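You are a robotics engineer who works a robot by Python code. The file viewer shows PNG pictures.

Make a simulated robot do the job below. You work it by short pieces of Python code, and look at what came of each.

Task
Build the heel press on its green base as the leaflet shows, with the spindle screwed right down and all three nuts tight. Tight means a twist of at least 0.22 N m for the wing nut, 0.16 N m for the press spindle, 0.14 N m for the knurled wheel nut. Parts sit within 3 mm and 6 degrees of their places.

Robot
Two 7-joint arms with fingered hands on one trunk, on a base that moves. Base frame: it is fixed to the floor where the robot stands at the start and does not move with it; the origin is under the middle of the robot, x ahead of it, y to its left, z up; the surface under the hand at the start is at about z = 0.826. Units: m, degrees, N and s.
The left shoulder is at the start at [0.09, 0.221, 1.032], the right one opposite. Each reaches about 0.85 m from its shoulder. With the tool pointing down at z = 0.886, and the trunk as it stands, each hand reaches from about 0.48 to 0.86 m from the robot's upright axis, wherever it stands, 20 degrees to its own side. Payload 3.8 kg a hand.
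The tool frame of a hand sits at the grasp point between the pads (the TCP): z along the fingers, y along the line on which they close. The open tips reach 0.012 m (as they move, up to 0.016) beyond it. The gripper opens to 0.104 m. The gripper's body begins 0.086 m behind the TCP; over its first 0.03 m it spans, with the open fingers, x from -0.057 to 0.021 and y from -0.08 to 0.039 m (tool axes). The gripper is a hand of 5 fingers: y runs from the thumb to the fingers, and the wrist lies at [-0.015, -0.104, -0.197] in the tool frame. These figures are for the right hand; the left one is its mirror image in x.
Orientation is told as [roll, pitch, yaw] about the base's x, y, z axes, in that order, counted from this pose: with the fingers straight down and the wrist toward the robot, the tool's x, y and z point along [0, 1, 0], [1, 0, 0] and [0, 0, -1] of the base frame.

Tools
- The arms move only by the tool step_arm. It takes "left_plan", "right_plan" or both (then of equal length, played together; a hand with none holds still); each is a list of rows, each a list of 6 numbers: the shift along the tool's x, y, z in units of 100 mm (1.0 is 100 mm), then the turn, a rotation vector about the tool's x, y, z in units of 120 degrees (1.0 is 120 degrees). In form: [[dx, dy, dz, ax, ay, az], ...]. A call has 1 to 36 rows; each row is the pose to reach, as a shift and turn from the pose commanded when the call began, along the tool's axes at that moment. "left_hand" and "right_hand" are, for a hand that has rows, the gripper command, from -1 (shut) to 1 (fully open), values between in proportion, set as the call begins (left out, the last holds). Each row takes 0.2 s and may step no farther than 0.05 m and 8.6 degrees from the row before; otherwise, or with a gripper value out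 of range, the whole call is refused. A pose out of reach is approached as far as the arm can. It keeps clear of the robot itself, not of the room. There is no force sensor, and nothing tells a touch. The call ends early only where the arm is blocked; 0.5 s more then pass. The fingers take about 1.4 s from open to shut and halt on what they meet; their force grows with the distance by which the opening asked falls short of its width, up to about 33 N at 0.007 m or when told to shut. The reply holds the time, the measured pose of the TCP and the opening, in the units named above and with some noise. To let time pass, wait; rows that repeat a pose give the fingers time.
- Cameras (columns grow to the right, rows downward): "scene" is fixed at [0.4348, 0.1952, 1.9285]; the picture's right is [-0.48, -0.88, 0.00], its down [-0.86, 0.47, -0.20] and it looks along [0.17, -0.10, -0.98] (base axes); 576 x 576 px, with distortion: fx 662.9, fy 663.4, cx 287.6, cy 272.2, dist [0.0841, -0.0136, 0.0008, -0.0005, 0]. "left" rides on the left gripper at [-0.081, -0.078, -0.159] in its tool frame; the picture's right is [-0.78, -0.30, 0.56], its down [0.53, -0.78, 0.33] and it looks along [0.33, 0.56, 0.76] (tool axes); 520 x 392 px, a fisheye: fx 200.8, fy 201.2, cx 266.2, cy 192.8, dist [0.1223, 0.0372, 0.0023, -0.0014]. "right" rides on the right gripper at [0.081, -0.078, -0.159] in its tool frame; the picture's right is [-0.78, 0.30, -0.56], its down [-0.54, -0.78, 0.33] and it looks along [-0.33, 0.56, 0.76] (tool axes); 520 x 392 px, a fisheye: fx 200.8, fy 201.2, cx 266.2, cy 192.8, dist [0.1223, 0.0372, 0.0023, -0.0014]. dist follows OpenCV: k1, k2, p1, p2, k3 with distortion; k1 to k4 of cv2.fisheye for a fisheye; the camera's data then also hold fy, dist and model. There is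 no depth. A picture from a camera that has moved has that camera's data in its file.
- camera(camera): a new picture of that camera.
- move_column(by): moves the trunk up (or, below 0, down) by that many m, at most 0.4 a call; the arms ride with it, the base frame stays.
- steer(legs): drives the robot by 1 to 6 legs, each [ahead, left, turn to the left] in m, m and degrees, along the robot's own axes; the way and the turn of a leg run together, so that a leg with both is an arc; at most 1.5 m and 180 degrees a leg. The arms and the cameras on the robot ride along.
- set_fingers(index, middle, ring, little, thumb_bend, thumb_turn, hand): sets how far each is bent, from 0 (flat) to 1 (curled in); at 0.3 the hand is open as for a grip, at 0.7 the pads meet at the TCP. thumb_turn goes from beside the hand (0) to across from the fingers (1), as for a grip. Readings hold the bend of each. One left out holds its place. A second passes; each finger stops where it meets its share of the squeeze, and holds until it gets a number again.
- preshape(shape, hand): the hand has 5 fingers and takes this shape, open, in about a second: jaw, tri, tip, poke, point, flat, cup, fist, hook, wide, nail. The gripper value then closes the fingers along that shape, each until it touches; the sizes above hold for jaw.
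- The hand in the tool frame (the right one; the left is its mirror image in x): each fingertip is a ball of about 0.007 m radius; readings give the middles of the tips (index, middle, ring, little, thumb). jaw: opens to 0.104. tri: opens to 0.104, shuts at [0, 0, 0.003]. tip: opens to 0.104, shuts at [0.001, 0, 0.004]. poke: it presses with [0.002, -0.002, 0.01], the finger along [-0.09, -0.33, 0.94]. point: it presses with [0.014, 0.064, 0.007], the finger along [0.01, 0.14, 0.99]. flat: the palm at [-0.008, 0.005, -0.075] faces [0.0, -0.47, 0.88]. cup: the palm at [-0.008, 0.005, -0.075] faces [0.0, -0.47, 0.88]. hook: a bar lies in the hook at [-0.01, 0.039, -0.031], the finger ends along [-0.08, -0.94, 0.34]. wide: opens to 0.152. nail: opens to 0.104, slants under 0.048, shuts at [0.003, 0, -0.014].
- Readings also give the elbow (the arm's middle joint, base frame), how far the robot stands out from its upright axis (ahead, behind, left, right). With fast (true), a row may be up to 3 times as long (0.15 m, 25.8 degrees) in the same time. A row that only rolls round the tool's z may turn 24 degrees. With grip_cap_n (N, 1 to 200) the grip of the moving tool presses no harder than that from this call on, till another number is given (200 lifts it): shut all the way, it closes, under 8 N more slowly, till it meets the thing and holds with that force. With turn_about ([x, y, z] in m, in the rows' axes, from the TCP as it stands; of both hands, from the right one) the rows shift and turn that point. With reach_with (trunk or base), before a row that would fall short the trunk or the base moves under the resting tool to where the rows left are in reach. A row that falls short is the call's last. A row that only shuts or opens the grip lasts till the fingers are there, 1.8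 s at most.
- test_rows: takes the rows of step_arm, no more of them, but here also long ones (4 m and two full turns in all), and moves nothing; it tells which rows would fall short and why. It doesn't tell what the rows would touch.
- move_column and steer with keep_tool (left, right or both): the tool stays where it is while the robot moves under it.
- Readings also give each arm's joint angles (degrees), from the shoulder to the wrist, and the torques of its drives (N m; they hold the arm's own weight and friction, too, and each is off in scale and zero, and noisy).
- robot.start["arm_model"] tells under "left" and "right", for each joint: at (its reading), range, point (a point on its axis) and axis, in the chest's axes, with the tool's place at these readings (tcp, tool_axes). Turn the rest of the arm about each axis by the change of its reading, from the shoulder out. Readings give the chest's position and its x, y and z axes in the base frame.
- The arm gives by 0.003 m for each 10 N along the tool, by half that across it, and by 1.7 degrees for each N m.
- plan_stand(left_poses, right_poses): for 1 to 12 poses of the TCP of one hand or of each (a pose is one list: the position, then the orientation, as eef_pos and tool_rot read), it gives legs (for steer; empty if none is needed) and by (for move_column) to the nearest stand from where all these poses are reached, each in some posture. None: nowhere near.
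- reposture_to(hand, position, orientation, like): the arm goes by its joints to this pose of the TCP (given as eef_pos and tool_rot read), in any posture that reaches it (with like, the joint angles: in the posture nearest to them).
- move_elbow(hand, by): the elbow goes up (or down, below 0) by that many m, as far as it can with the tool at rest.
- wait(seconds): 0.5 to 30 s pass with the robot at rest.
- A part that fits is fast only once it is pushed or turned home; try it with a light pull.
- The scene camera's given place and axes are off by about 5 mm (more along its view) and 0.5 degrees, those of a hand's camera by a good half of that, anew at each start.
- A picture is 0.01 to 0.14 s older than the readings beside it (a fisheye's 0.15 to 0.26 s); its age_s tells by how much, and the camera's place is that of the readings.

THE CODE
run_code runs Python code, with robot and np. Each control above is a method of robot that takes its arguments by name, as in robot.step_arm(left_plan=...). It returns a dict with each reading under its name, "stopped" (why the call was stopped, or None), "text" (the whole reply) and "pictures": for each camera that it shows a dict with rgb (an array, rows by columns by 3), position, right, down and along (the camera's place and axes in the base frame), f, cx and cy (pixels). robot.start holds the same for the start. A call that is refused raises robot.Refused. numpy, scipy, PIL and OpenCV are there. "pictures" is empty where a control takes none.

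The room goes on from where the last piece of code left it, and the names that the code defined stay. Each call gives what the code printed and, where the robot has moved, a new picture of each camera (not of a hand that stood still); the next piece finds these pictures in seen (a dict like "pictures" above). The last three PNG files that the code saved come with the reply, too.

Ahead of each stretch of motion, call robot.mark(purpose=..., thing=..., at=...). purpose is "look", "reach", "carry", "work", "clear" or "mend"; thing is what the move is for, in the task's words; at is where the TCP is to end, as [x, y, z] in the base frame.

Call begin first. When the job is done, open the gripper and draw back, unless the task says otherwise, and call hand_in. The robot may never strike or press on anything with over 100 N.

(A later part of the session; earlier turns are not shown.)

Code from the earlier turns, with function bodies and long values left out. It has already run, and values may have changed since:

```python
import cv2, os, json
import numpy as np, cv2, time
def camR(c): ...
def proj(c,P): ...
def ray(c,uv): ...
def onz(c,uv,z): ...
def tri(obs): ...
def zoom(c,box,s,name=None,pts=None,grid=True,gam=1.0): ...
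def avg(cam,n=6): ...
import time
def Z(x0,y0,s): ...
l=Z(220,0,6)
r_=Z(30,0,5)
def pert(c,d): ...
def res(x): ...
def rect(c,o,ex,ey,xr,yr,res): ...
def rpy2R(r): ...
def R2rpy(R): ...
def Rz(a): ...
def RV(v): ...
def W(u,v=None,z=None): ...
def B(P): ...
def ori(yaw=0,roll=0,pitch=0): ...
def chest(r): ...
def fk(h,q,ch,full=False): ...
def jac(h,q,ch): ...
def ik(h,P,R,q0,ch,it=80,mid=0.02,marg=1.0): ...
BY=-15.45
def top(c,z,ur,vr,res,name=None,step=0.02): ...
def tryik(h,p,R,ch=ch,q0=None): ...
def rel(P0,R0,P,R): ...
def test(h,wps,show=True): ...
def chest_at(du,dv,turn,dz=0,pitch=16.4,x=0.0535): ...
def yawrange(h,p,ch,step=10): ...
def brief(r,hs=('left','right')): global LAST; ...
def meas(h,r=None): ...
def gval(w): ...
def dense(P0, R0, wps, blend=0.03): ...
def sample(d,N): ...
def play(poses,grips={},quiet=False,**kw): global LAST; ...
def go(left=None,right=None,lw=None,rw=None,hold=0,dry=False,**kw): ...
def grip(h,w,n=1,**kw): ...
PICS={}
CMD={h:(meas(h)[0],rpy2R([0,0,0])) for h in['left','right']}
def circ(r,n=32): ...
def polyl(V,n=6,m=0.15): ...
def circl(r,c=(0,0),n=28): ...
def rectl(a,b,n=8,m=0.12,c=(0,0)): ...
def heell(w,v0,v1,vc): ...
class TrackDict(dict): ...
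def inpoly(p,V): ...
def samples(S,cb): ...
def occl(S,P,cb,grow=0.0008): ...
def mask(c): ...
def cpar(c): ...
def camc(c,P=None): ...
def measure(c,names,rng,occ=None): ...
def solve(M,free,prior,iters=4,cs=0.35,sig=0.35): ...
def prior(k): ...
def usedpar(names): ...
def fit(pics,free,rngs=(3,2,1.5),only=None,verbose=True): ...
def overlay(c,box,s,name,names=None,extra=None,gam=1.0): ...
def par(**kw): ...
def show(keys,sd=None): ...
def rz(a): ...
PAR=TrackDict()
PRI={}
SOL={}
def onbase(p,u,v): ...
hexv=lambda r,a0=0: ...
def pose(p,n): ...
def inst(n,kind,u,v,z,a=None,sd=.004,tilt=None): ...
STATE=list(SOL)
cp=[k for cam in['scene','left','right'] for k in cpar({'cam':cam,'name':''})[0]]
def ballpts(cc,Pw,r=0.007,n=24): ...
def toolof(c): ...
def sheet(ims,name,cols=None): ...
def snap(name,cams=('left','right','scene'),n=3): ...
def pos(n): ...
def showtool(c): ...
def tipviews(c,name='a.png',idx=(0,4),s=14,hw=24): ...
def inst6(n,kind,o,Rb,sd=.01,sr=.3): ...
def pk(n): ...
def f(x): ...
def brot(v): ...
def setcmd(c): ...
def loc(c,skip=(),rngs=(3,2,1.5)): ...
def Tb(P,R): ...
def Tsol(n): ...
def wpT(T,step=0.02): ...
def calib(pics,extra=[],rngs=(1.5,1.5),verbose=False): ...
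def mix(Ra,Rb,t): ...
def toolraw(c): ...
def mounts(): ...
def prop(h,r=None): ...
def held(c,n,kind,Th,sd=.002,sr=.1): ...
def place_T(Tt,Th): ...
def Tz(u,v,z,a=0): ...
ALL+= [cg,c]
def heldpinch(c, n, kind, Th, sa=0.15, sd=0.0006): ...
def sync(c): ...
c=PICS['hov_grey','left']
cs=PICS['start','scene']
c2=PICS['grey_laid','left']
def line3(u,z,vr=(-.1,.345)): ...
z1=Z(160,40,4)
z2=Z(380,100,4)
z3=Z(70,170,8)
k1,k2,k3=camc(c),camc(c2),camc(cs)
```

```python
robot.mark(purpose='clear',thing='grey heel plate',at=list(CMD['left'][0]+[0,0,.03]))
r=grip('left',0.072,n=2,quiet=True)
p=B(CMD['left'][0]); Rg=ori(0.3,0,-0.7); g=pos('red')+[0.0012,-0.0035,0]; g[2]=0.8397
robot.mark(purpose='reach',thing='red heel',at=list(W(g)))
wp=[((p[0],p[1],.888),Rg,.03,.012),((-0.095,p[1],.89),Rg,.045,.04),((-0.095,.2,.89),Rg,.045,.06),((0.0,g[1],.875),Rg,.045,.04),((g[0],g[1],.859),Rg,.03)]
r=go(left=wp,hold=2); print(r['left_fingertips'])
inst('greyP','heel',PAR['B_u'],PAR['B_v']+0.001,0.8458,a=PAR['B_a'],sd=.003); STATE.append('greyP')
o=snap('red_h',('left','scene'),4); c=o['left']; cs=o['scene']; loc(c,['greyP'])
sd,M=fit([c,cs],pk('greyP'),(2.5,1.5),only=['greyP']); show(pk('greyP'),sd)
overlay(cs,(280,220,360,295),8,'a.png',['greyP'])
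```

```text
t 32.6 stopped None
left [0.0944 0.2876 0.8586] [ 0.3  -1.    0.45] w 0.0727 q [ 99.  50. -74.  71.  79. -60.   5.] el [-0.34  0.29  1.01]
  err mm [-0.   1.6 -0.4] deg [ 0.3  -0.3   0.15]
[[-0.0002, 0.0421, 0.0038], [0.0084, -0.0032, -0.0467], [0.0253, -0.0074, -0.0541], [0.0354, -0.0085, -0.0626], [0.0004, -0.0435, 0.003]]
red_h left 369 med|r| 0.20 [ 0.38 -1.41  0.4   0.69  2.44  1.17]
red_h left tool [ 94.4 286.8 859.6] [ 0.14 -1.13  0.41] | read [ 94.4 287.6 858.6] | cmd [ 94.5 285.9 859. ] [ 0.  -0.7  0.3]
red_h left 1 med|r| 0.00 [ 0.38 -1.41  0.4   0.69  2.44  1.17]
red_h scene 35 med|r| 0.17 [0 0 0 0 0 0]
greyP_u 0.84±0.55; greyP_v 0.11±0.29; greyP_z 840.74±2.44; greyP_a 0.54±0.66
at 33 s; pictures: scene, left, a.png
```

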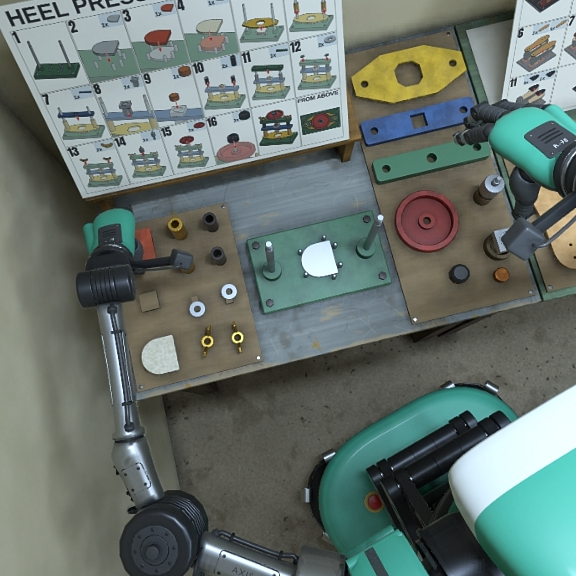

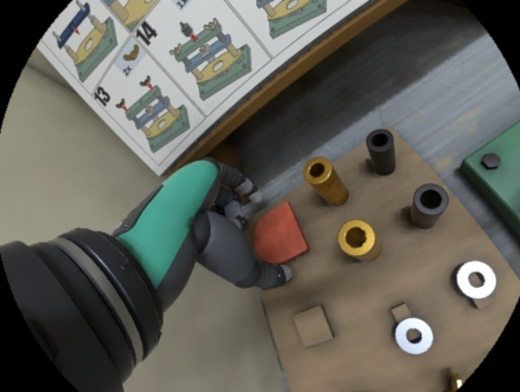

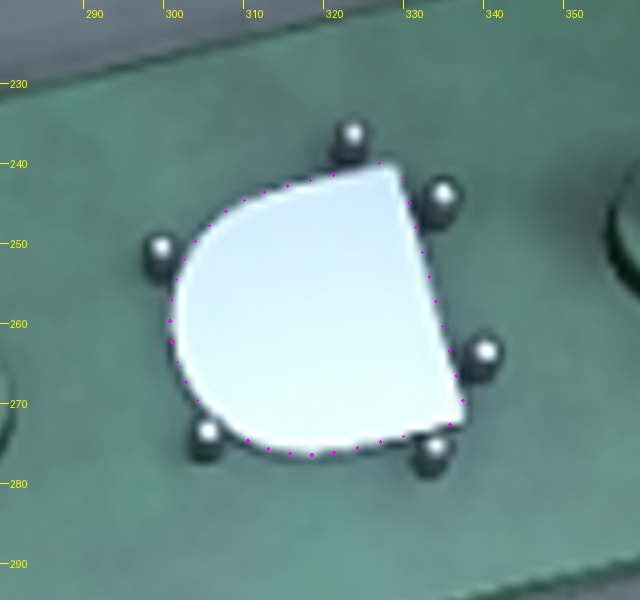

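```python
PAR['greyP_z']=0.8458; PAR['greyP_u']=0.0; PRI['greyP_z']=(0.8458,.0005)
def sync(c):
    P,R=toolof(c); P2,R2=c['tool']; CMD[c['cam']]=(0.7*P+0.3*P2,mix(R,R2,.4))
sync(c)
r=go(left=[(g,Rg,.01)]); print(r['left_joint torques'])
r=grip('left',0.0,n=2,grip_cap_n=7); print(r['left_fingertips'],r['left_joint torques'])
o=snap('red_g',('left',),4); cg=c=o['left']; loc(c,['red'])
Th=np.linalg.inv(Tb(*toolof(c)))@Tsol('red'); Th_red=heldpinch(c,'redG','heel',Th,sa=.01,sd=.001); c['sol']=[n for n in c['sol'] if n!='red']
overlay(c,(235,185,325,290),6,'a.png',gam=.7); c['sol'].remove('redG')
```

```text
t 34.0 stopped None
left [0.0953 0.2861 0.8403] [-0.1  -1.    0.45] w 0.0727 q [ 98.  50. -75.  70.  79. -58.   5.] el [-0.34  0.29  1.01]
  err mm [0.8 0.1 0.6] deg [-0.1  -0.3   0.15]
[14.28, -0.46, 7.69, 0.81, -0.04, 0.61, -0.1]
t 35.7 stopped None
left [0.0953 0.286  0.8402] [-0.1  -0.9   0.45] w 0.0533 q [ 98.  50. -75.  70.  79. -58.   5.] el [-0.34  0.29  1.01]
  err mm [0.8 0.  0.5] deg [-0.1  -0.2   0.15]
[[-0.0003, 0.0333, 0.0041], [0.0096, -0.004, -0.0539], [0.0259, -0.0077, -0.0607], [0.0365, -0.0063, -0.0677], [0.0001, -0.0343, 0.0035]] [14.1, 0.41, 7.8, 1.16, -0.08, 0.72, -0.06]
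red_g left 339 med|r| 0.22 [ 0.1  -0.45 -0.01 -0.85  0.21 -0.59]
red_g left tool [ 94.8 285.6 840.6] [-0.24 -0.93  0.42] | read [ 95.3 286.  840.2] | cmd [ 94.5 285.9 839.7] [ 0.  -0.7  0.3]
redG_u -0.35±0.33; redG_v 1.08±0.43; redG_z -0.27±0.83; redG_tx 0.14±0.71; redG_ty -0.02±0.57; redG_a -0.39±0.44
13 0.05665797142774793
part [ 94.3318 289.1018 840.2403] [-0.0261  0.1447  0.7758]
at 36 s; pictures: scene, left, a.png
```

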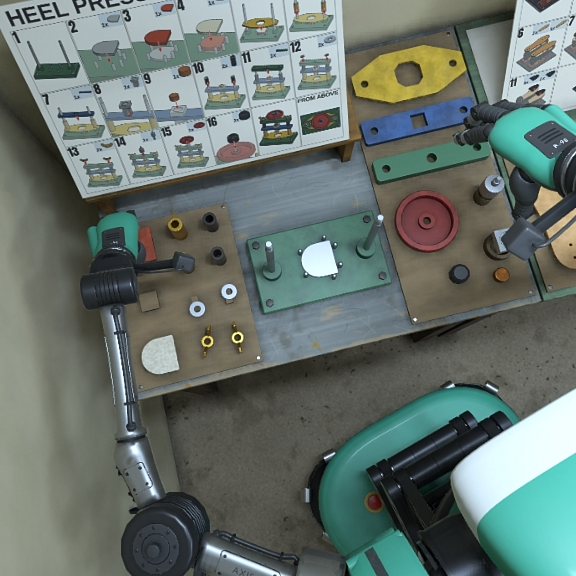

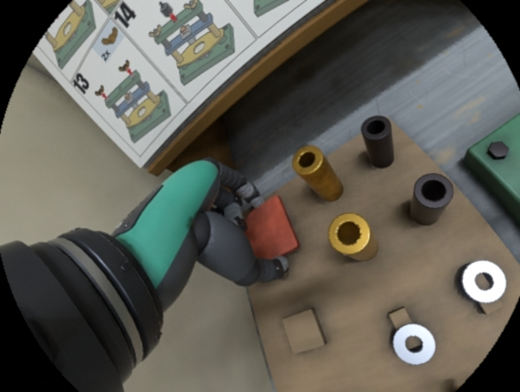

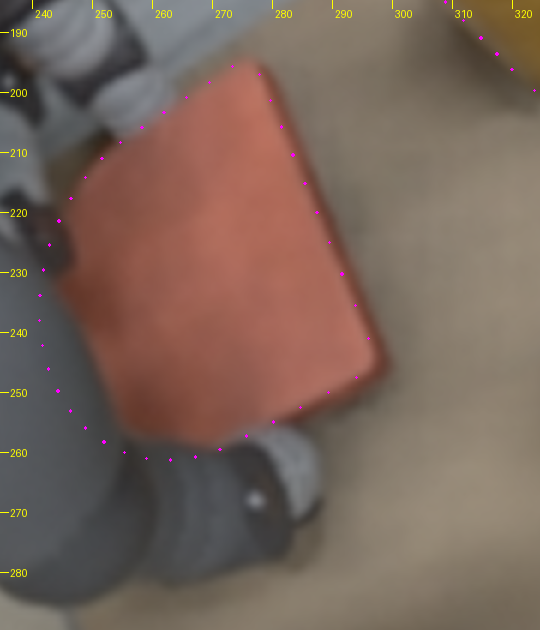

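```python
STATE.remove('red'); ALL.append(cg); sync(cg)
Tg=place_T(Tz(PAR['B_u']-.001,PAR['B_v']+0.002,0.873,PAR['B_a']),Th_red); w=wpT(Tg,0.02); print(w[0],R2rpy(w[1])-[0,0,BY])
robot.mark(purpose='carry',thing='red heel',at=list(W(w[0])-[0,0,.018]))
wp=[(g+[0,0,.016],Rg,.008,.008),((0.02,.282,.872),w[1],.03),((-0.09,.18,.888),w[1],.04,.05),((-0.09,w[0][1],.885),w[1],.04,.04),((-0.02,w[0][1],.88),w[1],.025),w]
r=go(left=wp,hold=2); print(r['left_fingertips'],r['left_joint torques'])
o=snap('red_nest',('left',),4); c=o['left']; loc(c,['greyP'])
Th2=heldpinch(c,'redH','heel',Th_red); overlay(c,(235,185,325,290),6,'a.png',gam=.7); c['sol'].remove('redH')
```

```text
[-0.001  -0.0023  0.8733] [-0.2161 -1.0794 -0.1391]
t 39.7 stopped None
left [-0.0028 -0.0007  0.8737] [-0.2  -0.9  -0.45] w 0.0528 q [101.  43. -78. 116.  58. -78.  58.] el [-0.31  0.27  1.01]
  err mm [-1.7  1.6  0.4] deg [ 0.02  0.18 -0.31]
[[-0.0003, 0.0333, 0.0041], [0.0088, -0.0017, -0.0597], [0.0244, -0.0033, -0.0651], [0.0368, -0.0062, -0.0718], [-0.0011, -0.0347, 0.0034]] [11.1, -0.42, 7.87, 0.36, -0.73, 0.51, -0.04]
red_nest left 753 med|r| 0.17 [-0.23 -2.67 -0.32 -2.65  1.42  1.81]
red_nest left tool [ -2.7  -1.5 874.6] [-0.19 -0.76 -0.42] | read [ -2.8  -0.7 873.7] | cmd [ -1.   -2.3 873.3] [-0.22 -1.08 -0.14]
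redH_u -0.35±0.44; redH_v 0.45±0.37; redH_z -0.11±0.58; redH_tx -0.07±0.64; redH_ty 0.07±2.34; redH_a -0.51±0.42
13 0.04283354884072508
part [ -2.6812   1.6714 874.388 ] [0.0876 0.2411 0.4427]
at 40 s; pictures: scene, left, a.png
```

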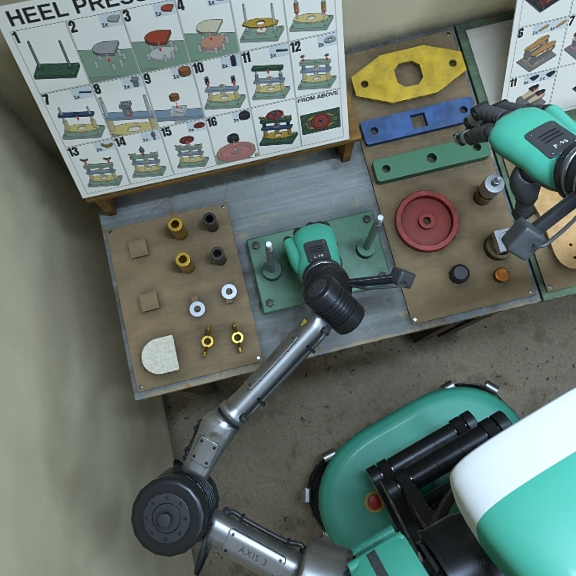

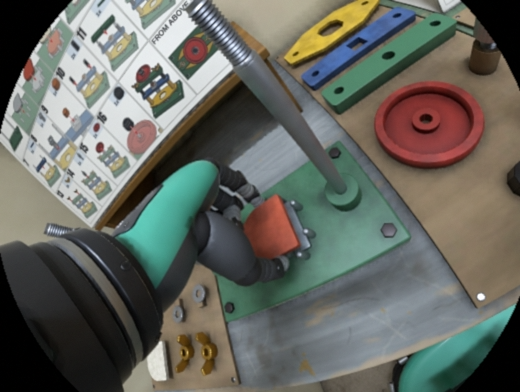

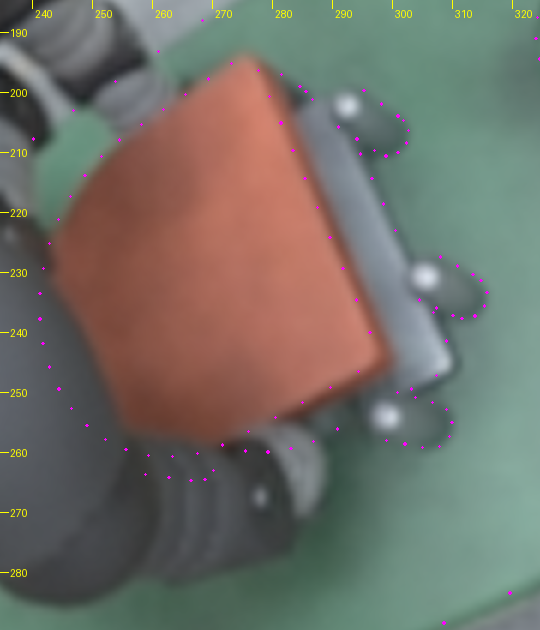

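```python
ALL.append(c); CMD['left']=toolof(c)
Tg=place_T(Tz(PAR['B_u'],PAR['B_v']+0.0011,0.8548,PAR['B_a']),Th2); w=wpT(Tg,0.006); t=w[0]; print(t)
robot.mark(purpose='carry',thing='red heel',at=list(W(t)))
r=go(left=[((t[0],t[1],.872),w[1],.004,0.001),w]); print(r['left_joint torques'],r['left_fingertips'])
if abs(B(meas('left')[0])[2]-t[2])<0.002 and r['left_joint torques'][0]>9:
    robot.mark(purpose='clear',thing='red heel',at=list(CMD['left'][0]+[0,0,.03]))
    r=grip('left',0.072,n=2,quiet=True)
    p=B(CMD['left'][0]); Rg=ori(0.1,0,-0.8); g=pos('white')+[0.0008,-0.0035,0]; g[2]=0.839
    robot.mark(purpose='reach',thing='white pad',at=list(W(g)))
    wp=[((p[0],p[1],.888),Rg,.03,.012),((-0.095,p[1],.89),Rg,.045,.04),((-0.095,.2,.89),Rg,.045,.06),((g[0],g[1],.88),Rg,.04,.02),((g[0],g[1],.859),Rg,.02)]
    r=go(left=wp,hold=2); print(r['left_fingertips'])
    inst('redP','heel',PAR['B_u'],PAR['B_v']+0.001,0.8543,a=PAR['B_a'],sd=.003); PRI['redP_z']=(.8543,.0005); STATE.append('redP'); STATE.remove('greyP')
    o=snap('white_h',('left','scene'),4); c=o['left']; cs=o['scene']; loc(c,['redP'])
    sd,M=fit([c,cs],pk('redP'),(2.5,1.5),only=['redP']); show(pk('redP'),sd)
    overlay(cs,(280,220,360,295),6,'a.png',['redP'])
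```

```text
[-0.0005 -0.0028  0.855 ]
t 40.9 stopped None
left [-0.0006 -0.0032  0.8552] [-0.2  -1.   -0.45] w 0.0528 q [ 99.  42. -79. 116.  56. -77.  58.] el [-0.31  0.27  1.01]
  err mm [-0.1 -0.4  0.2] deg [0.08 0.01 0.2 ]
[11.38, -0.27, 7.83, 0.76, -0.67, 0.39, -0.05] [[-0.0003, 0.0333, 0.0041], [0.0088, -0.0017, -0.0597], [0.0244, -0.0033, -0.0651], [0.0368, -0.0062, -0.0718], [-0.0011, -0.0347, 0.0034]]
t 45.6 stopped None
left [-0.0931  0.2846  0.8584] [ 0.   -0.9   0.05] w 0.0723 q [ 93.  88. -72. 114.  84. -57.  12.] el [-0.53  0.33  1.03]
  err mm [-1.4 -0.2 -0.6] deg [ 0.   -0.1  -0.05]
[[0.0007, 0.0433, 0.0035], [0.0089, -0.0042, -0.0462], [0.0255, -0.007, -0.0552], [0.0369, -0.0074, -0.0623], [-0.0007, -0.0439, 0.0022]]
white_h left 525 med|r| 0.17 [ 0.86 -0.06  0.07 -0.5   1.21 -0.37]
white_h left tool [-92.1 285.3 859.1] [ 0.01 -0.9   0.03] | read [-93.1 284.6 858.4] | cmd [-91.8 284.8 859. ] [-0.  -0.8  0.1]
white_h left 27 med|r| 0.19 [ 0.86 -0.06  0.07 -0.5   1.21 -0.37]
white_h scene 38 med|r| 0.16 [0 0 0 0 0 0]
redP_u -0.41±0.16; redP_v 0.52±0.14; redP_z 854.03±0.16; redP_a 0.15±0.53
at 46 s; pictures: scene, left, a.png
```

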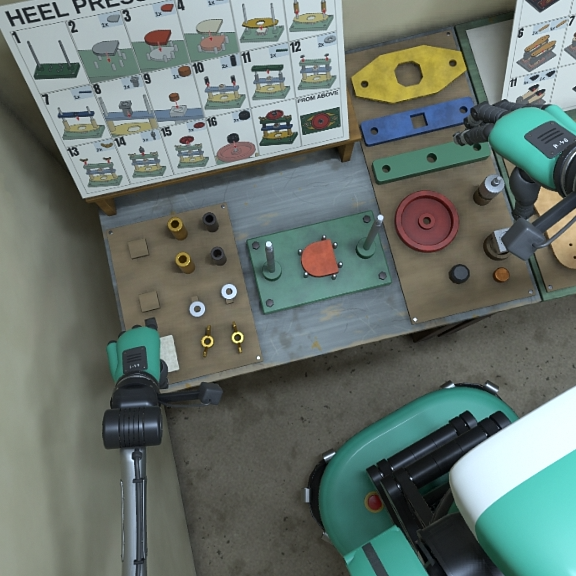

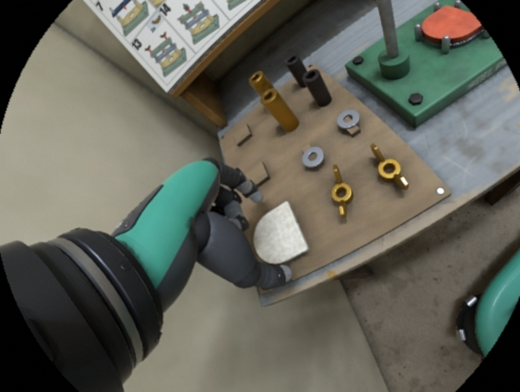

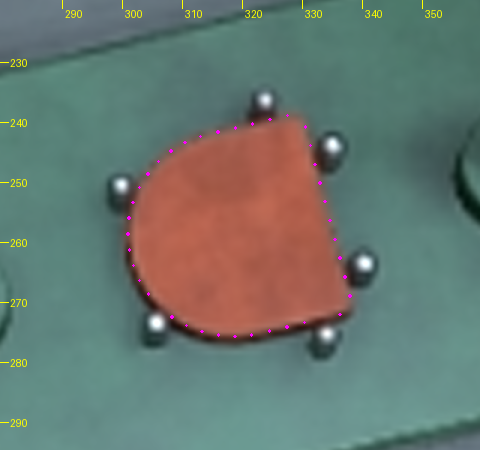

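```python
ALL.append(c); sync(c)
r=go(left=[(g,Rg,.01)]); print(r['left_joint torques'])
r=grip('left',0.0,n=2,grip_cap_n=6); print(r['left_fingertips'],r['left_joint torques'])
o=snap('white_g',('left',),4); cg=c=o['left']; loc(c,['white'])
Th=np.linalg.inv(Tb(*toolof(c)))@Tsol('white'); Th_w=heldpinch(c,'whG','heel',Th,sa=.01,sd=.001); c['sol']=[n for n in c['sol'] if n!='white']
im1=overlay(c,(235,185,325,290),6,None,gam=1); c['sol'].remove('whG')
if 0.051<r['left_width']<0.058:
    STATE.remove('white'); ALL.append(cg); sync(cg)
    Tg=place_T(Tz(PAR['B_u'],PAR['B_v']+0.001,0.872,PAR['B_a']),Th_w); w=wpT(Tg,0.02)
    robot.mark(purpose='carry',thing='white pad',at=list(W(w[0])-[0,0,.011]))
    wp=[(g+[0,0,.018],Rg,.008,.008),((-0.092,.25,.885),w[1],.03),((-0.09,w[0][1],.885),w[1],.04,.04),((-0.02,w[0][1],.88),w[1],.025),w]
    r=go(left=wp,hold=2); print(r['left_fingertips'],r['left_joint torques'])
    o=snap('white_nest',('left',),4); c=o['left']; loc(c,['redP'])
    Th2=heldpinch(c,'whH','heel',Th_w); sheet([im1,overlay(c,(235,185,325,290),6,None,gam=1)],'a.png'); c['sol'].remove('whH')
```

```text
t 46.5 stopped None
left [-0.0909  0.2846  0.8382] [ 0.   -0.9   0.05] w 0.0723 q [ 91.  88. -74. 114.  82. -54.  13.] el [-0.53  0.33  1.03]
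  err mm [ 0.9 -0.2 -0.8] deg [ 0.   -0.1  -0.05]
[6.73, 1.98, 8.14, 0.21, -0.22, 0.77, -0.04]
t 48.2 stopped None
left [-0.0908  0.2844  0.8385] [ 0.   -0.9   0.05] w 0.0532 q [ 91.  88. -74. 114.  82. -54.  13.] el [-0.53  0.33  1.03]
  err mm [ 1.  -0.4 -0.5] deg [ 0.   -0.1  -0.05]
[[0.0, 0.033, 0.0037], [0.0091, -0.0037, -0.0537], [0.0247, -0.0064, -0.0619], [0.036, -0.0069, -0.0674], [-0.0001, -0.0359, 0.0027]] [6.86, 1.66, 8.1, -0.03, -0.16, 0.69, -0.08]
white_g left 492 med|r| 0.20 [-0.03 -0.26 -0.02  0.23  0.72 -0.22]
white_g left tool [-91.5 284.2 839.3] [ 0.05 -0.93  0.06] | read [-90.8 284.4 838.5] | cmd [-91.8 284.8 839. ] [-0.  -0.8  0.1]
whG_u -0.32±0.32; whG_v 0.19±0.42; whG_z -0.35±0.81; whG_tx -0.31±0.69; whG_ty -0.04±0.57; whG_a 0.19±0.44
13 0.08603298964048144
part [-92.3876 288.0038 838.4998] [-0.038  -0.3104 -0.0762]
t 51.8 stopped None
left [ 0.0007 -0.0045  0.8718] [ 0.2  -0.4   0.65] w 0.0524 q [101.  41. -78. 115.  58. -79.  58.] el [-0.31  0.27  1.01]
  err mm [ 0.2 -0.9 -1. ] deg [0.11 0.22 0.3 ]
[[0.0, 0.033, 0.0037], [0.0096, -0.0024, -0.0585], [0.0252, -0.0055, -0.0651], [0.037, -0.0059, -0.0718], [-0.0001, -0.0359, 0.0027]] [11.4, -0.86, 7.95, 0.47, -0.75, 0.48, -0.03]
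white_nest left 719 med|r| 0.17 [ 0.1   0.46 -0.84 -1.73  0.22  3.38]
white_nest left tool [  0.5  -4.  872.2] [ 0.28 -0.32  0.53] | read [  0.7  -4.5 871.8] | cmd [  0.5  -3.6 872.8] [ 0.09 -0.62  0.35]
whH_u -0.07±0.44; whH_v -0.14±0.37; whH_z -0.00±0.58; whH_tx -0.31±0.65; whH_ty -1.27±2.33; whH_a -0.24±0.45
13 0.10761882981657139
part [ -0.6164  -0.2672 871.4201] [-1.0804 -0.0226  0.6307]
at 52 s; pictures: scene, left, a.png
```

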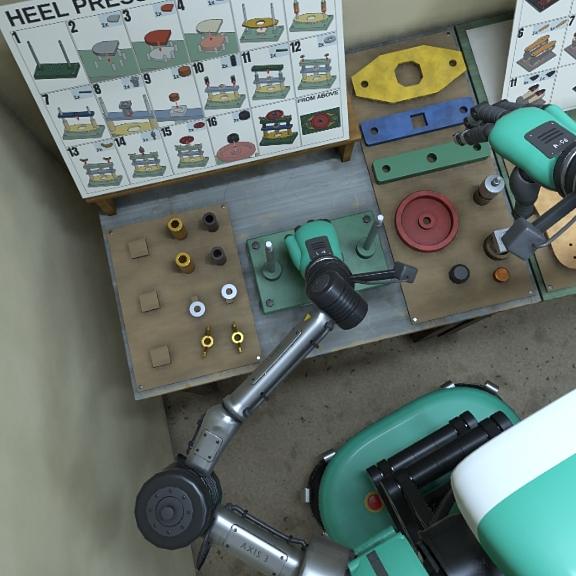

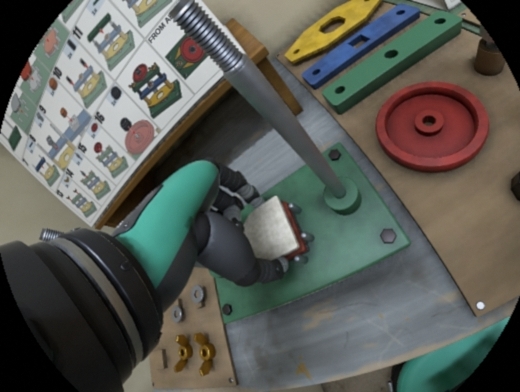

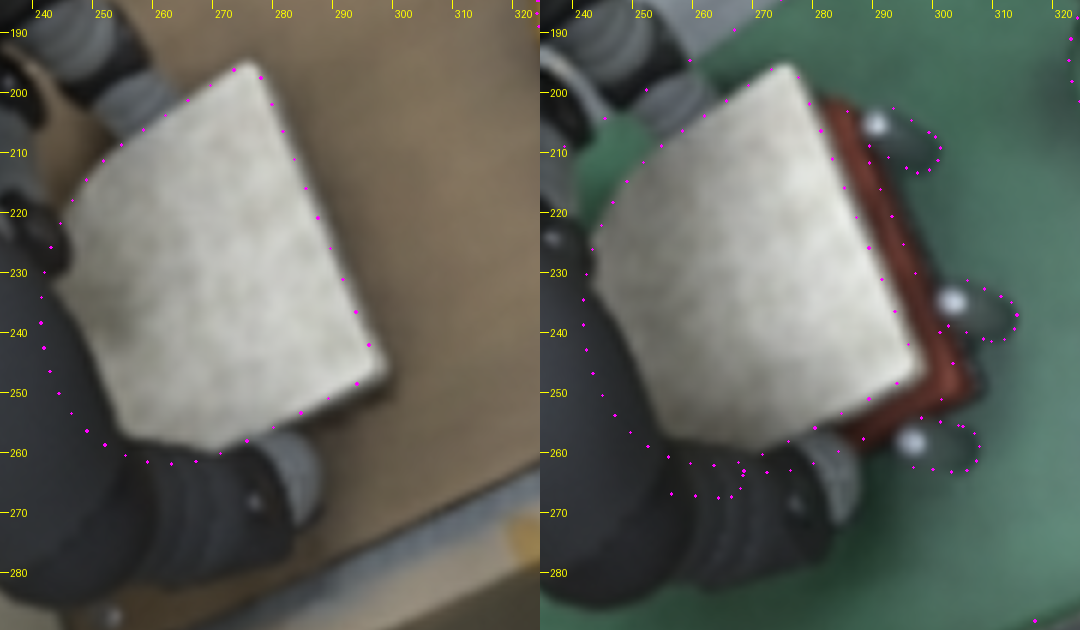

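```python
ALL.append(c); CMD['left']=toolof(c)
t=B(CMD['left'][0])+[0.0001,0.0005,0.8611-0.8714]; Rn=brot([0,0,-.4])@CMD['left'][1]
robot.mark(purpose='carry',thing='white pad',at=list(W(t)))
r=go(left=[(t,Rn,.005)]); print(r['left_joint torques'])
robot.mark(purpose='clear',thing='white pad',at=list(CMD['left'][0]+[0,0,.03]))
r=grip('left',0.072,n=2,quiet=True)
robot.mark(purpose='reach',thing='yellow plate',at=list(W(*pos('yel'))))
r=robot.preshape(shape='tri',hand='right'); brief(r); print(r['right_fingertips'],r['right_bend'])
show(pk('yel')+['yw','ye','hr']+pk('br2')+pk('br1'))
```

```text
t 53.5 stopped None
left [ 0.0014 -0.0033  0.8615] [ 0.3  -0.6   0.05] w 0.0524 q [ 99.  42. -79. 115.  56. -78.  58.] el [-0.31  0.27  1.01]
  err mm [ 0.8  0.2 -0.4] deg [ 0.02 -0.28 -0.08]
[10.58, -1.03, 6.92, -0.23, -0.62, 0.24, -0.08]
t 56.1 stopped None
left [ 0.0015 -0.0032  0.861 ] [ 0.3  -0.5   0.05] w 0.0718 q [ 99.  42. -79. 115.  56. -78.  58.] el [-0.31  0.27  1.01]
right [-0.03   -0.1779  1.2068] [ 0.    0.   15.45] w 0.102 q [ 138.   33.  -62.   92.  -94.  115. -123.] el [-0.13 -0.46  1.18]
[[0.0078, 0.0586, 0.0041], [-0.0089, 0.0591, 0.0038], [-0.025, -0.0068, -0.0525], [-0.0361, -0.0095, -0.0559], [-0.0002, -0.0588, 0.0018]] [0.31, 0.3, 0.93, 0.92, 0.3, 0.97]
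yel_u 289.92; yel_v -236.19; yel_z 838.10; yel_a 0.29; yw 46.09; ye 99.99; hr 6.36; br2_u 43.61; br2_v 214.36; br2_z 884.32; br1_u 103.54; br1_v 214.61; br1_z 884.52
at 56 s; pictures: scene, left
```

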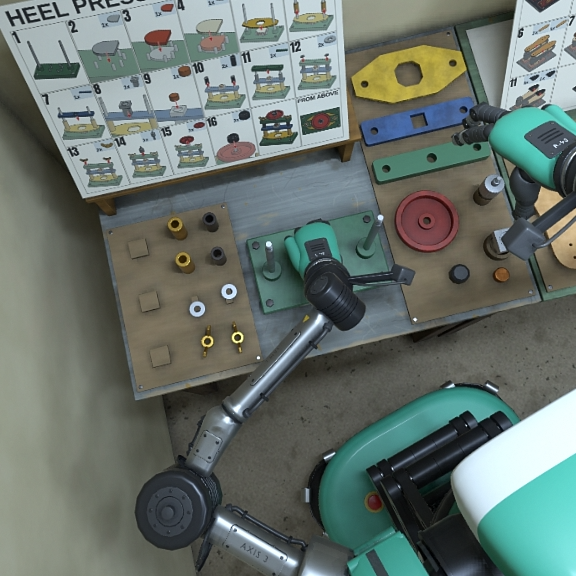

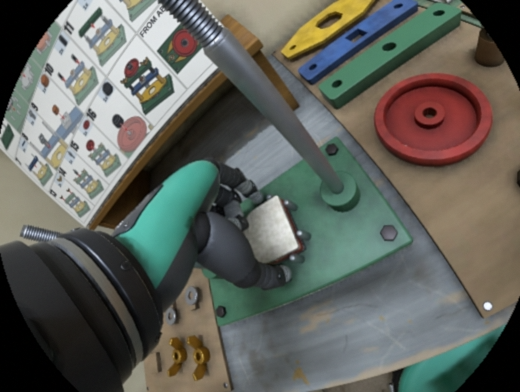

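```python
k=camc(PICS['start','left']); zz=Z(130,0,3)
for q in[(110,5),(250,140),(400,300)]:
    d=Rz(-BY)@ray(k,zz(*q)); o_=B(k['position']); print(o_+d*(0.455-o_[1])/d[1])
k=camc(PICS['start','scene']); zz=Z(340,25,6)
for q in[(40,152),(680,2)]: print('far edge',B(onz(k,zz(*q),.8215)))
print('shelf end',tri([(k,zz(128,690)),(camc(PICS['start','right']),r_(1037,812)),(camc(PICS['start','left']),l(1232,305))]))
print(B(tri([(k,zz(128,690)),(camc(PICS['start','right']),r_(1037,812)),(camc(PICS['start','left']),l(1232,305))])[0]))
CMD['right']=meas('right')
Rs=ori(0,-30); gy=pos('yel')+[0.0,0.0,0]; Ry_=ori(0.3,0,-0.7)
p=B(CMD['left'][0]); R1=CMD['left'][1]
wl=[((p[0],p[1],.895),R1,.03,.012),((-0.095,p[1],.90),R1,.045,.04),((-0.095,.17,.93),mix(R1,Rs,.6),.045,.06),((0.0436,.2144,.925),Rs,.04)]
wr=[((0.17,-.236,1.0),ori(2),.045,.1),((gy[0]-.005,gy[1],.89),Ry_,.045,.02),((gy[0],gy[1],.862),Ry_,.02)]
ps=go(left=wl,right=wr,dry=True)
```

```text
[0.4176 0.455  1.3466]
[0.4374 0.455  1.1464]
[0.4541 0.455  0.8268]
far edge [ 0.368  -0.1454  0.8215]
far edge [ 0.3684 -0.3435  0.8215]
shelf end (array([ 0.7431, -0.1035,  0.9389]), [array([-2.12, -0.36]), array([0.  , 0.23]), array([ 1.16, -0.31])])
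[ 0.1529 -0.1002  0.9389]
13 rows; every row is in reach
left fingertips at the last pose, as now bent (base frame): [[0.763, 0.216, 0.92], [0.728, 0.26, 0.96], [0.728, 0.278, 0.958], [0.731, 0.291, 0.959], [0.679, 0.239, 0.921]]
right fingertips at the last pose, as now bent (base frame): [[0.896, -0.279, 0.86], [0.893, -0.295, 0.859], [0.824, -0.293, 0.914], [0.82, -0.303, 0.918], [0.781, -0.256, 0.859]]
at 56 s; pictures: scene
```

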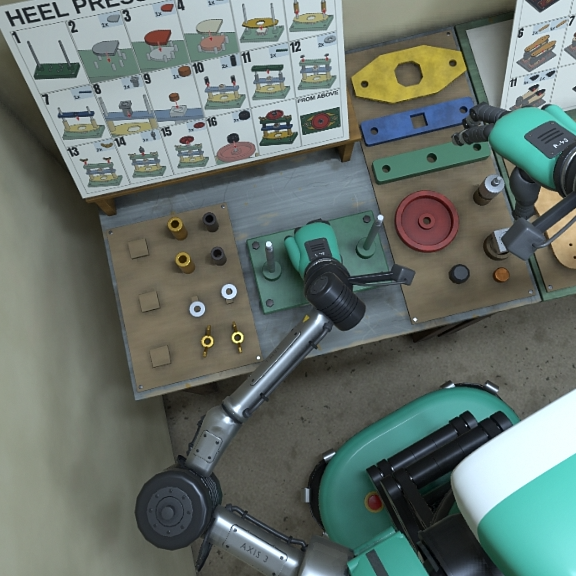

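```python
robot.mark(purpose='reach',thing='yellow plate',at=list(W(gy)))
r=go(left=wl,right=wr,hold=2); print(r['right_fingertips'],r['right_joint torques'])
inst('whP','heel',PAR['B_u'],PAR['B_v']+0.001,0.8609,a=PAR['B_a'],sd=.003); PRI['whP_z']=(.8609,.001); STATE.append('whP'); STATE.remove('redP')
o=snap('yel_h',n=4); c=o['right']; cl=o['left']; cs=o['scene']; loc(c,rngs=(5,3,2,1.5)); loc(cl,['whP'])
sd,M=fit([cl,cs],pk('whP'),(2.5,1.5),only=['whP']); show(pk('whP'),sd)
overlay(c,(60,100,400,380),5,'a.png',gam=.8)
```

```text
t 59.8 stopped None
left [0.0436 0.2151 0.9229] [-30.1    0.    -0.25] w 0.0719 q [ 95.  58. -65.  79. 106. -64.  10.] el [-0.38  0.31  1.01]
right [ 0.2893 -0.2365  0.8612] [ 0.1  -0.8   0.45] w 0.102 q [ 110.   33.  -91.   59. -114.   64. -133.] el [-0.08 -0.45  1.05]
  err mm [ 0.   0.7 -2.1] deg [-0.1   0.   -0.25]
  err mm [-0.6 -0.3 -0.8] deg [ 0.1  -0.1   0.15]
[[0.0078, 0.0586, 0.0041], [-0.0089, 0.0591, 0.0038], [-0.0244, -0.0073, -0.0551], [-0.036, -0.0082, -0.0621], [0.0002, -0.0604, 0.0025]] [20.55, -0.09, 6.08, -0.88, -0.38, -0.48, -0.13]
yel_h right 196 med|r| 0.26 [-2.45  0.76  0.96 -0.05 -2.25 -0.26]
yel_h right tool [ 289.1 -235.3  859.6] [ 0.14 -0.85  0.37] | read [ 289.3 -236.5  861.2] | cmd [ 289.9 -236.2  862. ] [ 0.  -0.7  0.3]
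yel_h left 874 med|r| 0.17 [-1.31 -0.    0.31 -0.26 -0.6   1.08]
yel_h left tool [ 43.4 216.  922.6] [-30.11  -0.11  -0.2 ] | read [ 43.6 215.1 922.9] | cmd [ 43.6 214.4 925. ] [-30.   0.   0.]
yel_h left 26 med|r| 0.26 [-1.31 -0.    0.31 -0.26 -0.6   1.08]
yel_h scene 40 med|r| 0.10 [0 0 0 0 0 0]
whP_u 0.10±0.14; whP_v 0.48±0.15; whP_z 860.62±0.29; whP_a -0.40±0.47
at 60 s; pictures: scene, right, left, a.png
```

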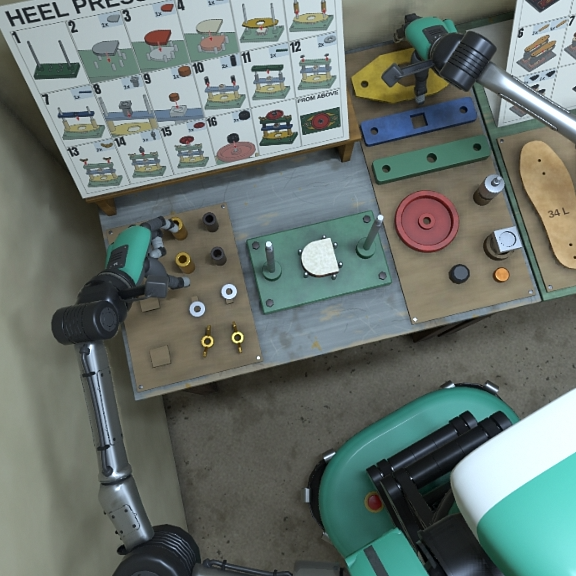

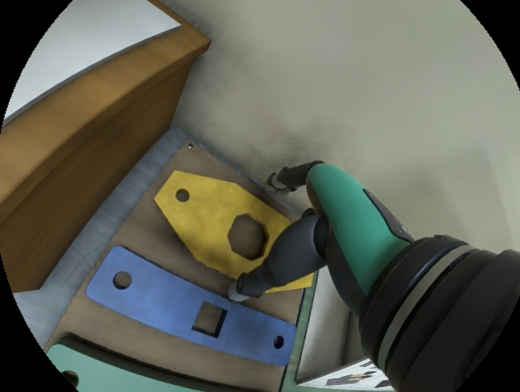

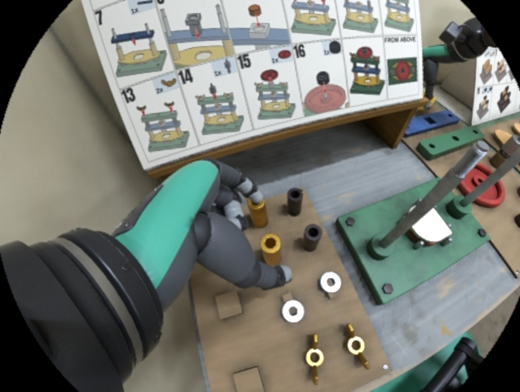

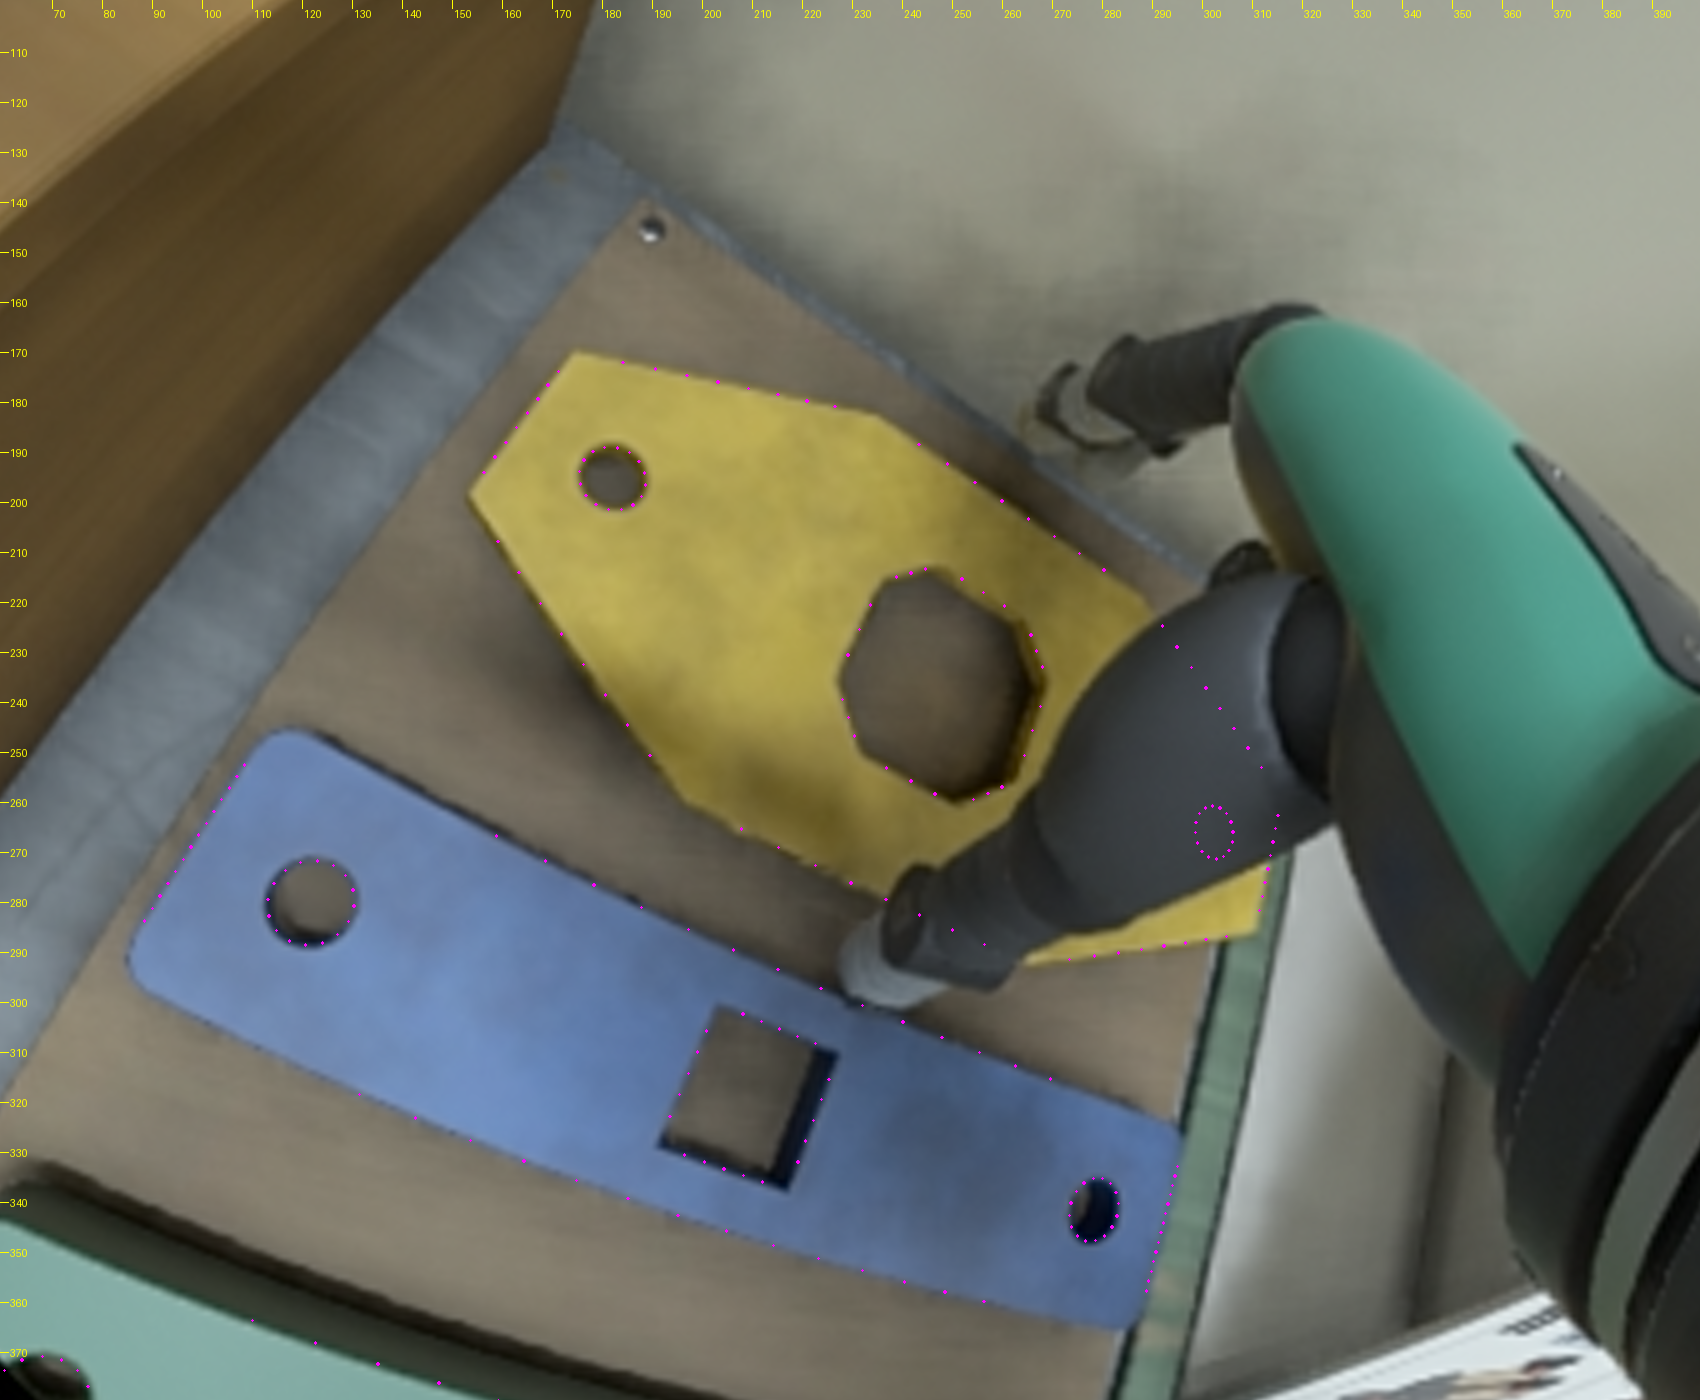

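```python
ALL+=[c,cl]; mounts()
def recal(keep=None,rngs=(1.5,)):
    sd=calib(ALL if keep is None else keep,rngs=rngs); show(cp,sd); show(['B_u','B_v','B_a','zP','zC','zT','bk1_z']); return sd
t0=time.time(); sd=recal(rngs=(2,1.5)); print(time.time()-t0); show(pk('yel')+pk('blu')+pk('grn')+['yw','uw','hr','uq'],sd); showtool(c); showtool(cl)
cc=camc(c); P,R=toolof(c); S=SOL['yel'](PAR)
pts=[proj(cc,W(np.c_[S['holes'][2][0],np.full(24,-t_)]@S['R'].T+S['o'])) for t_ in(0,.006)]
zoom(c,(215,165,300,305),7,'a.png',pts=np.vstack(pts+[ballpts(cc,P+R@c['tips'][i]) for i in(0,1,4)]),gam=.7)
```

```text
scene.c0 3.46±0.68; scene.c1 2.96±0.86; scene.c2 7.99±0.82; scene.c3 2.75±0.70; scene.c4 -2.26±0.52; scene.c5 5.58±0.95; left.c0 0.99±0.40; left.c1 -0.06±0.39; left.c2 -2.52±0.44; left.c3 2.72±0.64; left.c4 8.36±0.52; left.c5 -4.09±0.86; right.c0 2.96±0.66; right.c1 -0.32±0.69; right.c2 -1.52±0.65; right.c3 5.33±1.23; right.c4 -1.37±1.10; right.c5 -2.51±1.20
B_u -1.07; B_v -0.68; B_a 0.12; zP 840.98; zC 861.16; zT 1028.66; bk1_z 870.81
35.04003071784973
yel_u 289.04±0.65; yel_v -236.24±0.59; yel_z 838.15±0.41; yel_a 0.14±0.07; blu_u 201.13±0.62; blu_v -230.90±0.54; blu_z 836.36±0.40; blu_a 0.07±0.08; grn_u 127.11±0.61; grn_v -231.22±0.51; grn_z 844.28±0.40; grn_a 0.09±0.08; yw 46.14±0.09; uw 21.89±0.06; hr 6.39±0.03; uq 12.72±0.06
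yel_h right tool [ 288.8 -235.9  860. ] [ 0.15 -0.81  0.43] | read [ 289.3 -236.5  861.2] | cmd [ 289.9 -236.2  862. ] [ 0.  -0.7  0.3]
yel_h left tool [ 43.5 215.5 922.4] [-30.1   -0.05  -0.22] | read [ 43.6 215.1 922.9] | cmd [ 43.6 214.4 925. ] [-30.   0.   0.]
at 60 s; pictures: a.png
```

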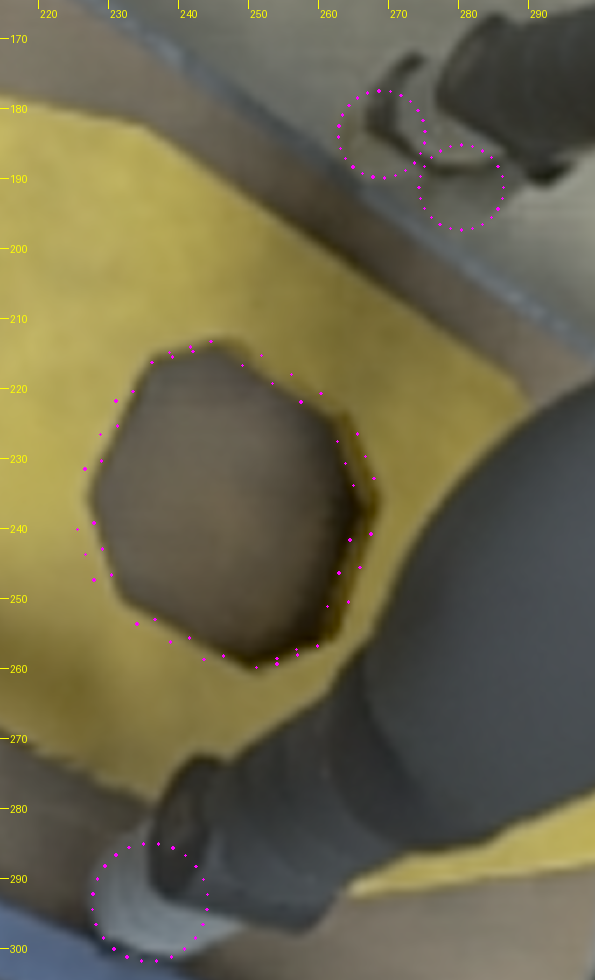

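```python
sync(c); sync(cl)
gy=pos('yel')+[0.0008,0.0002,0]; gy[2]=0.8388; Ry_=ori(0.15,0,-0.7)
r=go(right=[(gy+[0,0,.014],Ry_,.004,.003),(gy,Ry_,.007)],rw=0.0965); print(r['right_joint torques'],r['right_fingertips'])
if r['right_joint torques'][0]>17:
    r=grip('right',0.0,n=2,grip_cap_n=10); print(r['right_fingertips'],r['right_joint torques'])
    o=snap('yel_g',('right',),4); cg=c=o['right']; loc(c,['yel'])
    Th=np.linalg.inv(Tb(*toolof(c)))@Tsol('yel'); Th_y=heldpinch(c,'yG','yellow',Th,sa=.005,sd=.001); c['sol']=[n for n in c['sol'] if n!='yel']
    overlay(c,(130,140,330,310),5,'a.png',gam=.8); c['sol'].remove('yG')
```

```text
t 61.0 stopped None
right [ 0.2898 -0.2358  0.8407] [-0.5  -0.6  -0.05] w 0.0976 q [ 108.   32.  -92.   58. -115.   62. -132.] el [-0.08 -0.45  1.04]
  err mm [-0.   0.3  1.9] deg [-0.5   0.1  -0.21]
[20.14, 1.06, 5.86, -0.37, -0.5, -0.5, -0.04] [[0.0077, 0.0546, 0.0039], [-0.0092, 0.0561, 0.0046], [-0.0247, -0.0076, -0.0549], [-0.0375, -0.0075, -0.0615], [0.0, -0.0563, 0.002]]
t 62.1 stopped None
right [ 0.2893 -0.2359  0.8408] [-0.5  -0.6  -0.15] w 0.0926 q [ 108.   32.  -92.   58. -115.   62. -132.] el [-0.08 -0.45  1.04]
  err mm [-0.5  0.1  2. ] deg [-0.5   0.1  -0.31]
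[[0.0075, 0.0528, 0.005], [-0.0091, 0.052, 0.0042], [-0.0249, -0.0066, -0.0584], [-0.0357, -0.0083, -0.0638], [0.0004, -0.0513, 0.0034]] [20.39, 1.05, 6.04, -0.43, -0.55, -0.64, -0.02]
yel_g right 111 med|r| 0.18 [ 0.07 -0.18  0.03  0.49 -0.37  0.06]
yel_g right tool [ 289.7 -236.3  840.8] [-0.31 -0.76 -0.11] | read [ 289.3 -235.9  840.8] | cmd [ 289.8 -236.   838.8] [ 0.   -0.7   0.15]
yG_u -0.01±0.08; yG_v -1.11±0.10; yG_z 0.23±0.22; yG_tx -0.28±0.31; yG_ty -0.16±0.16; yG_a 0.32±0.11
72 0.14305297050477506
part [ 287.9333 -236.2337  837.9042] [-0.1547 -0.2783 -0.1796]
at 62 s; pictures: scene, right, a.png
```

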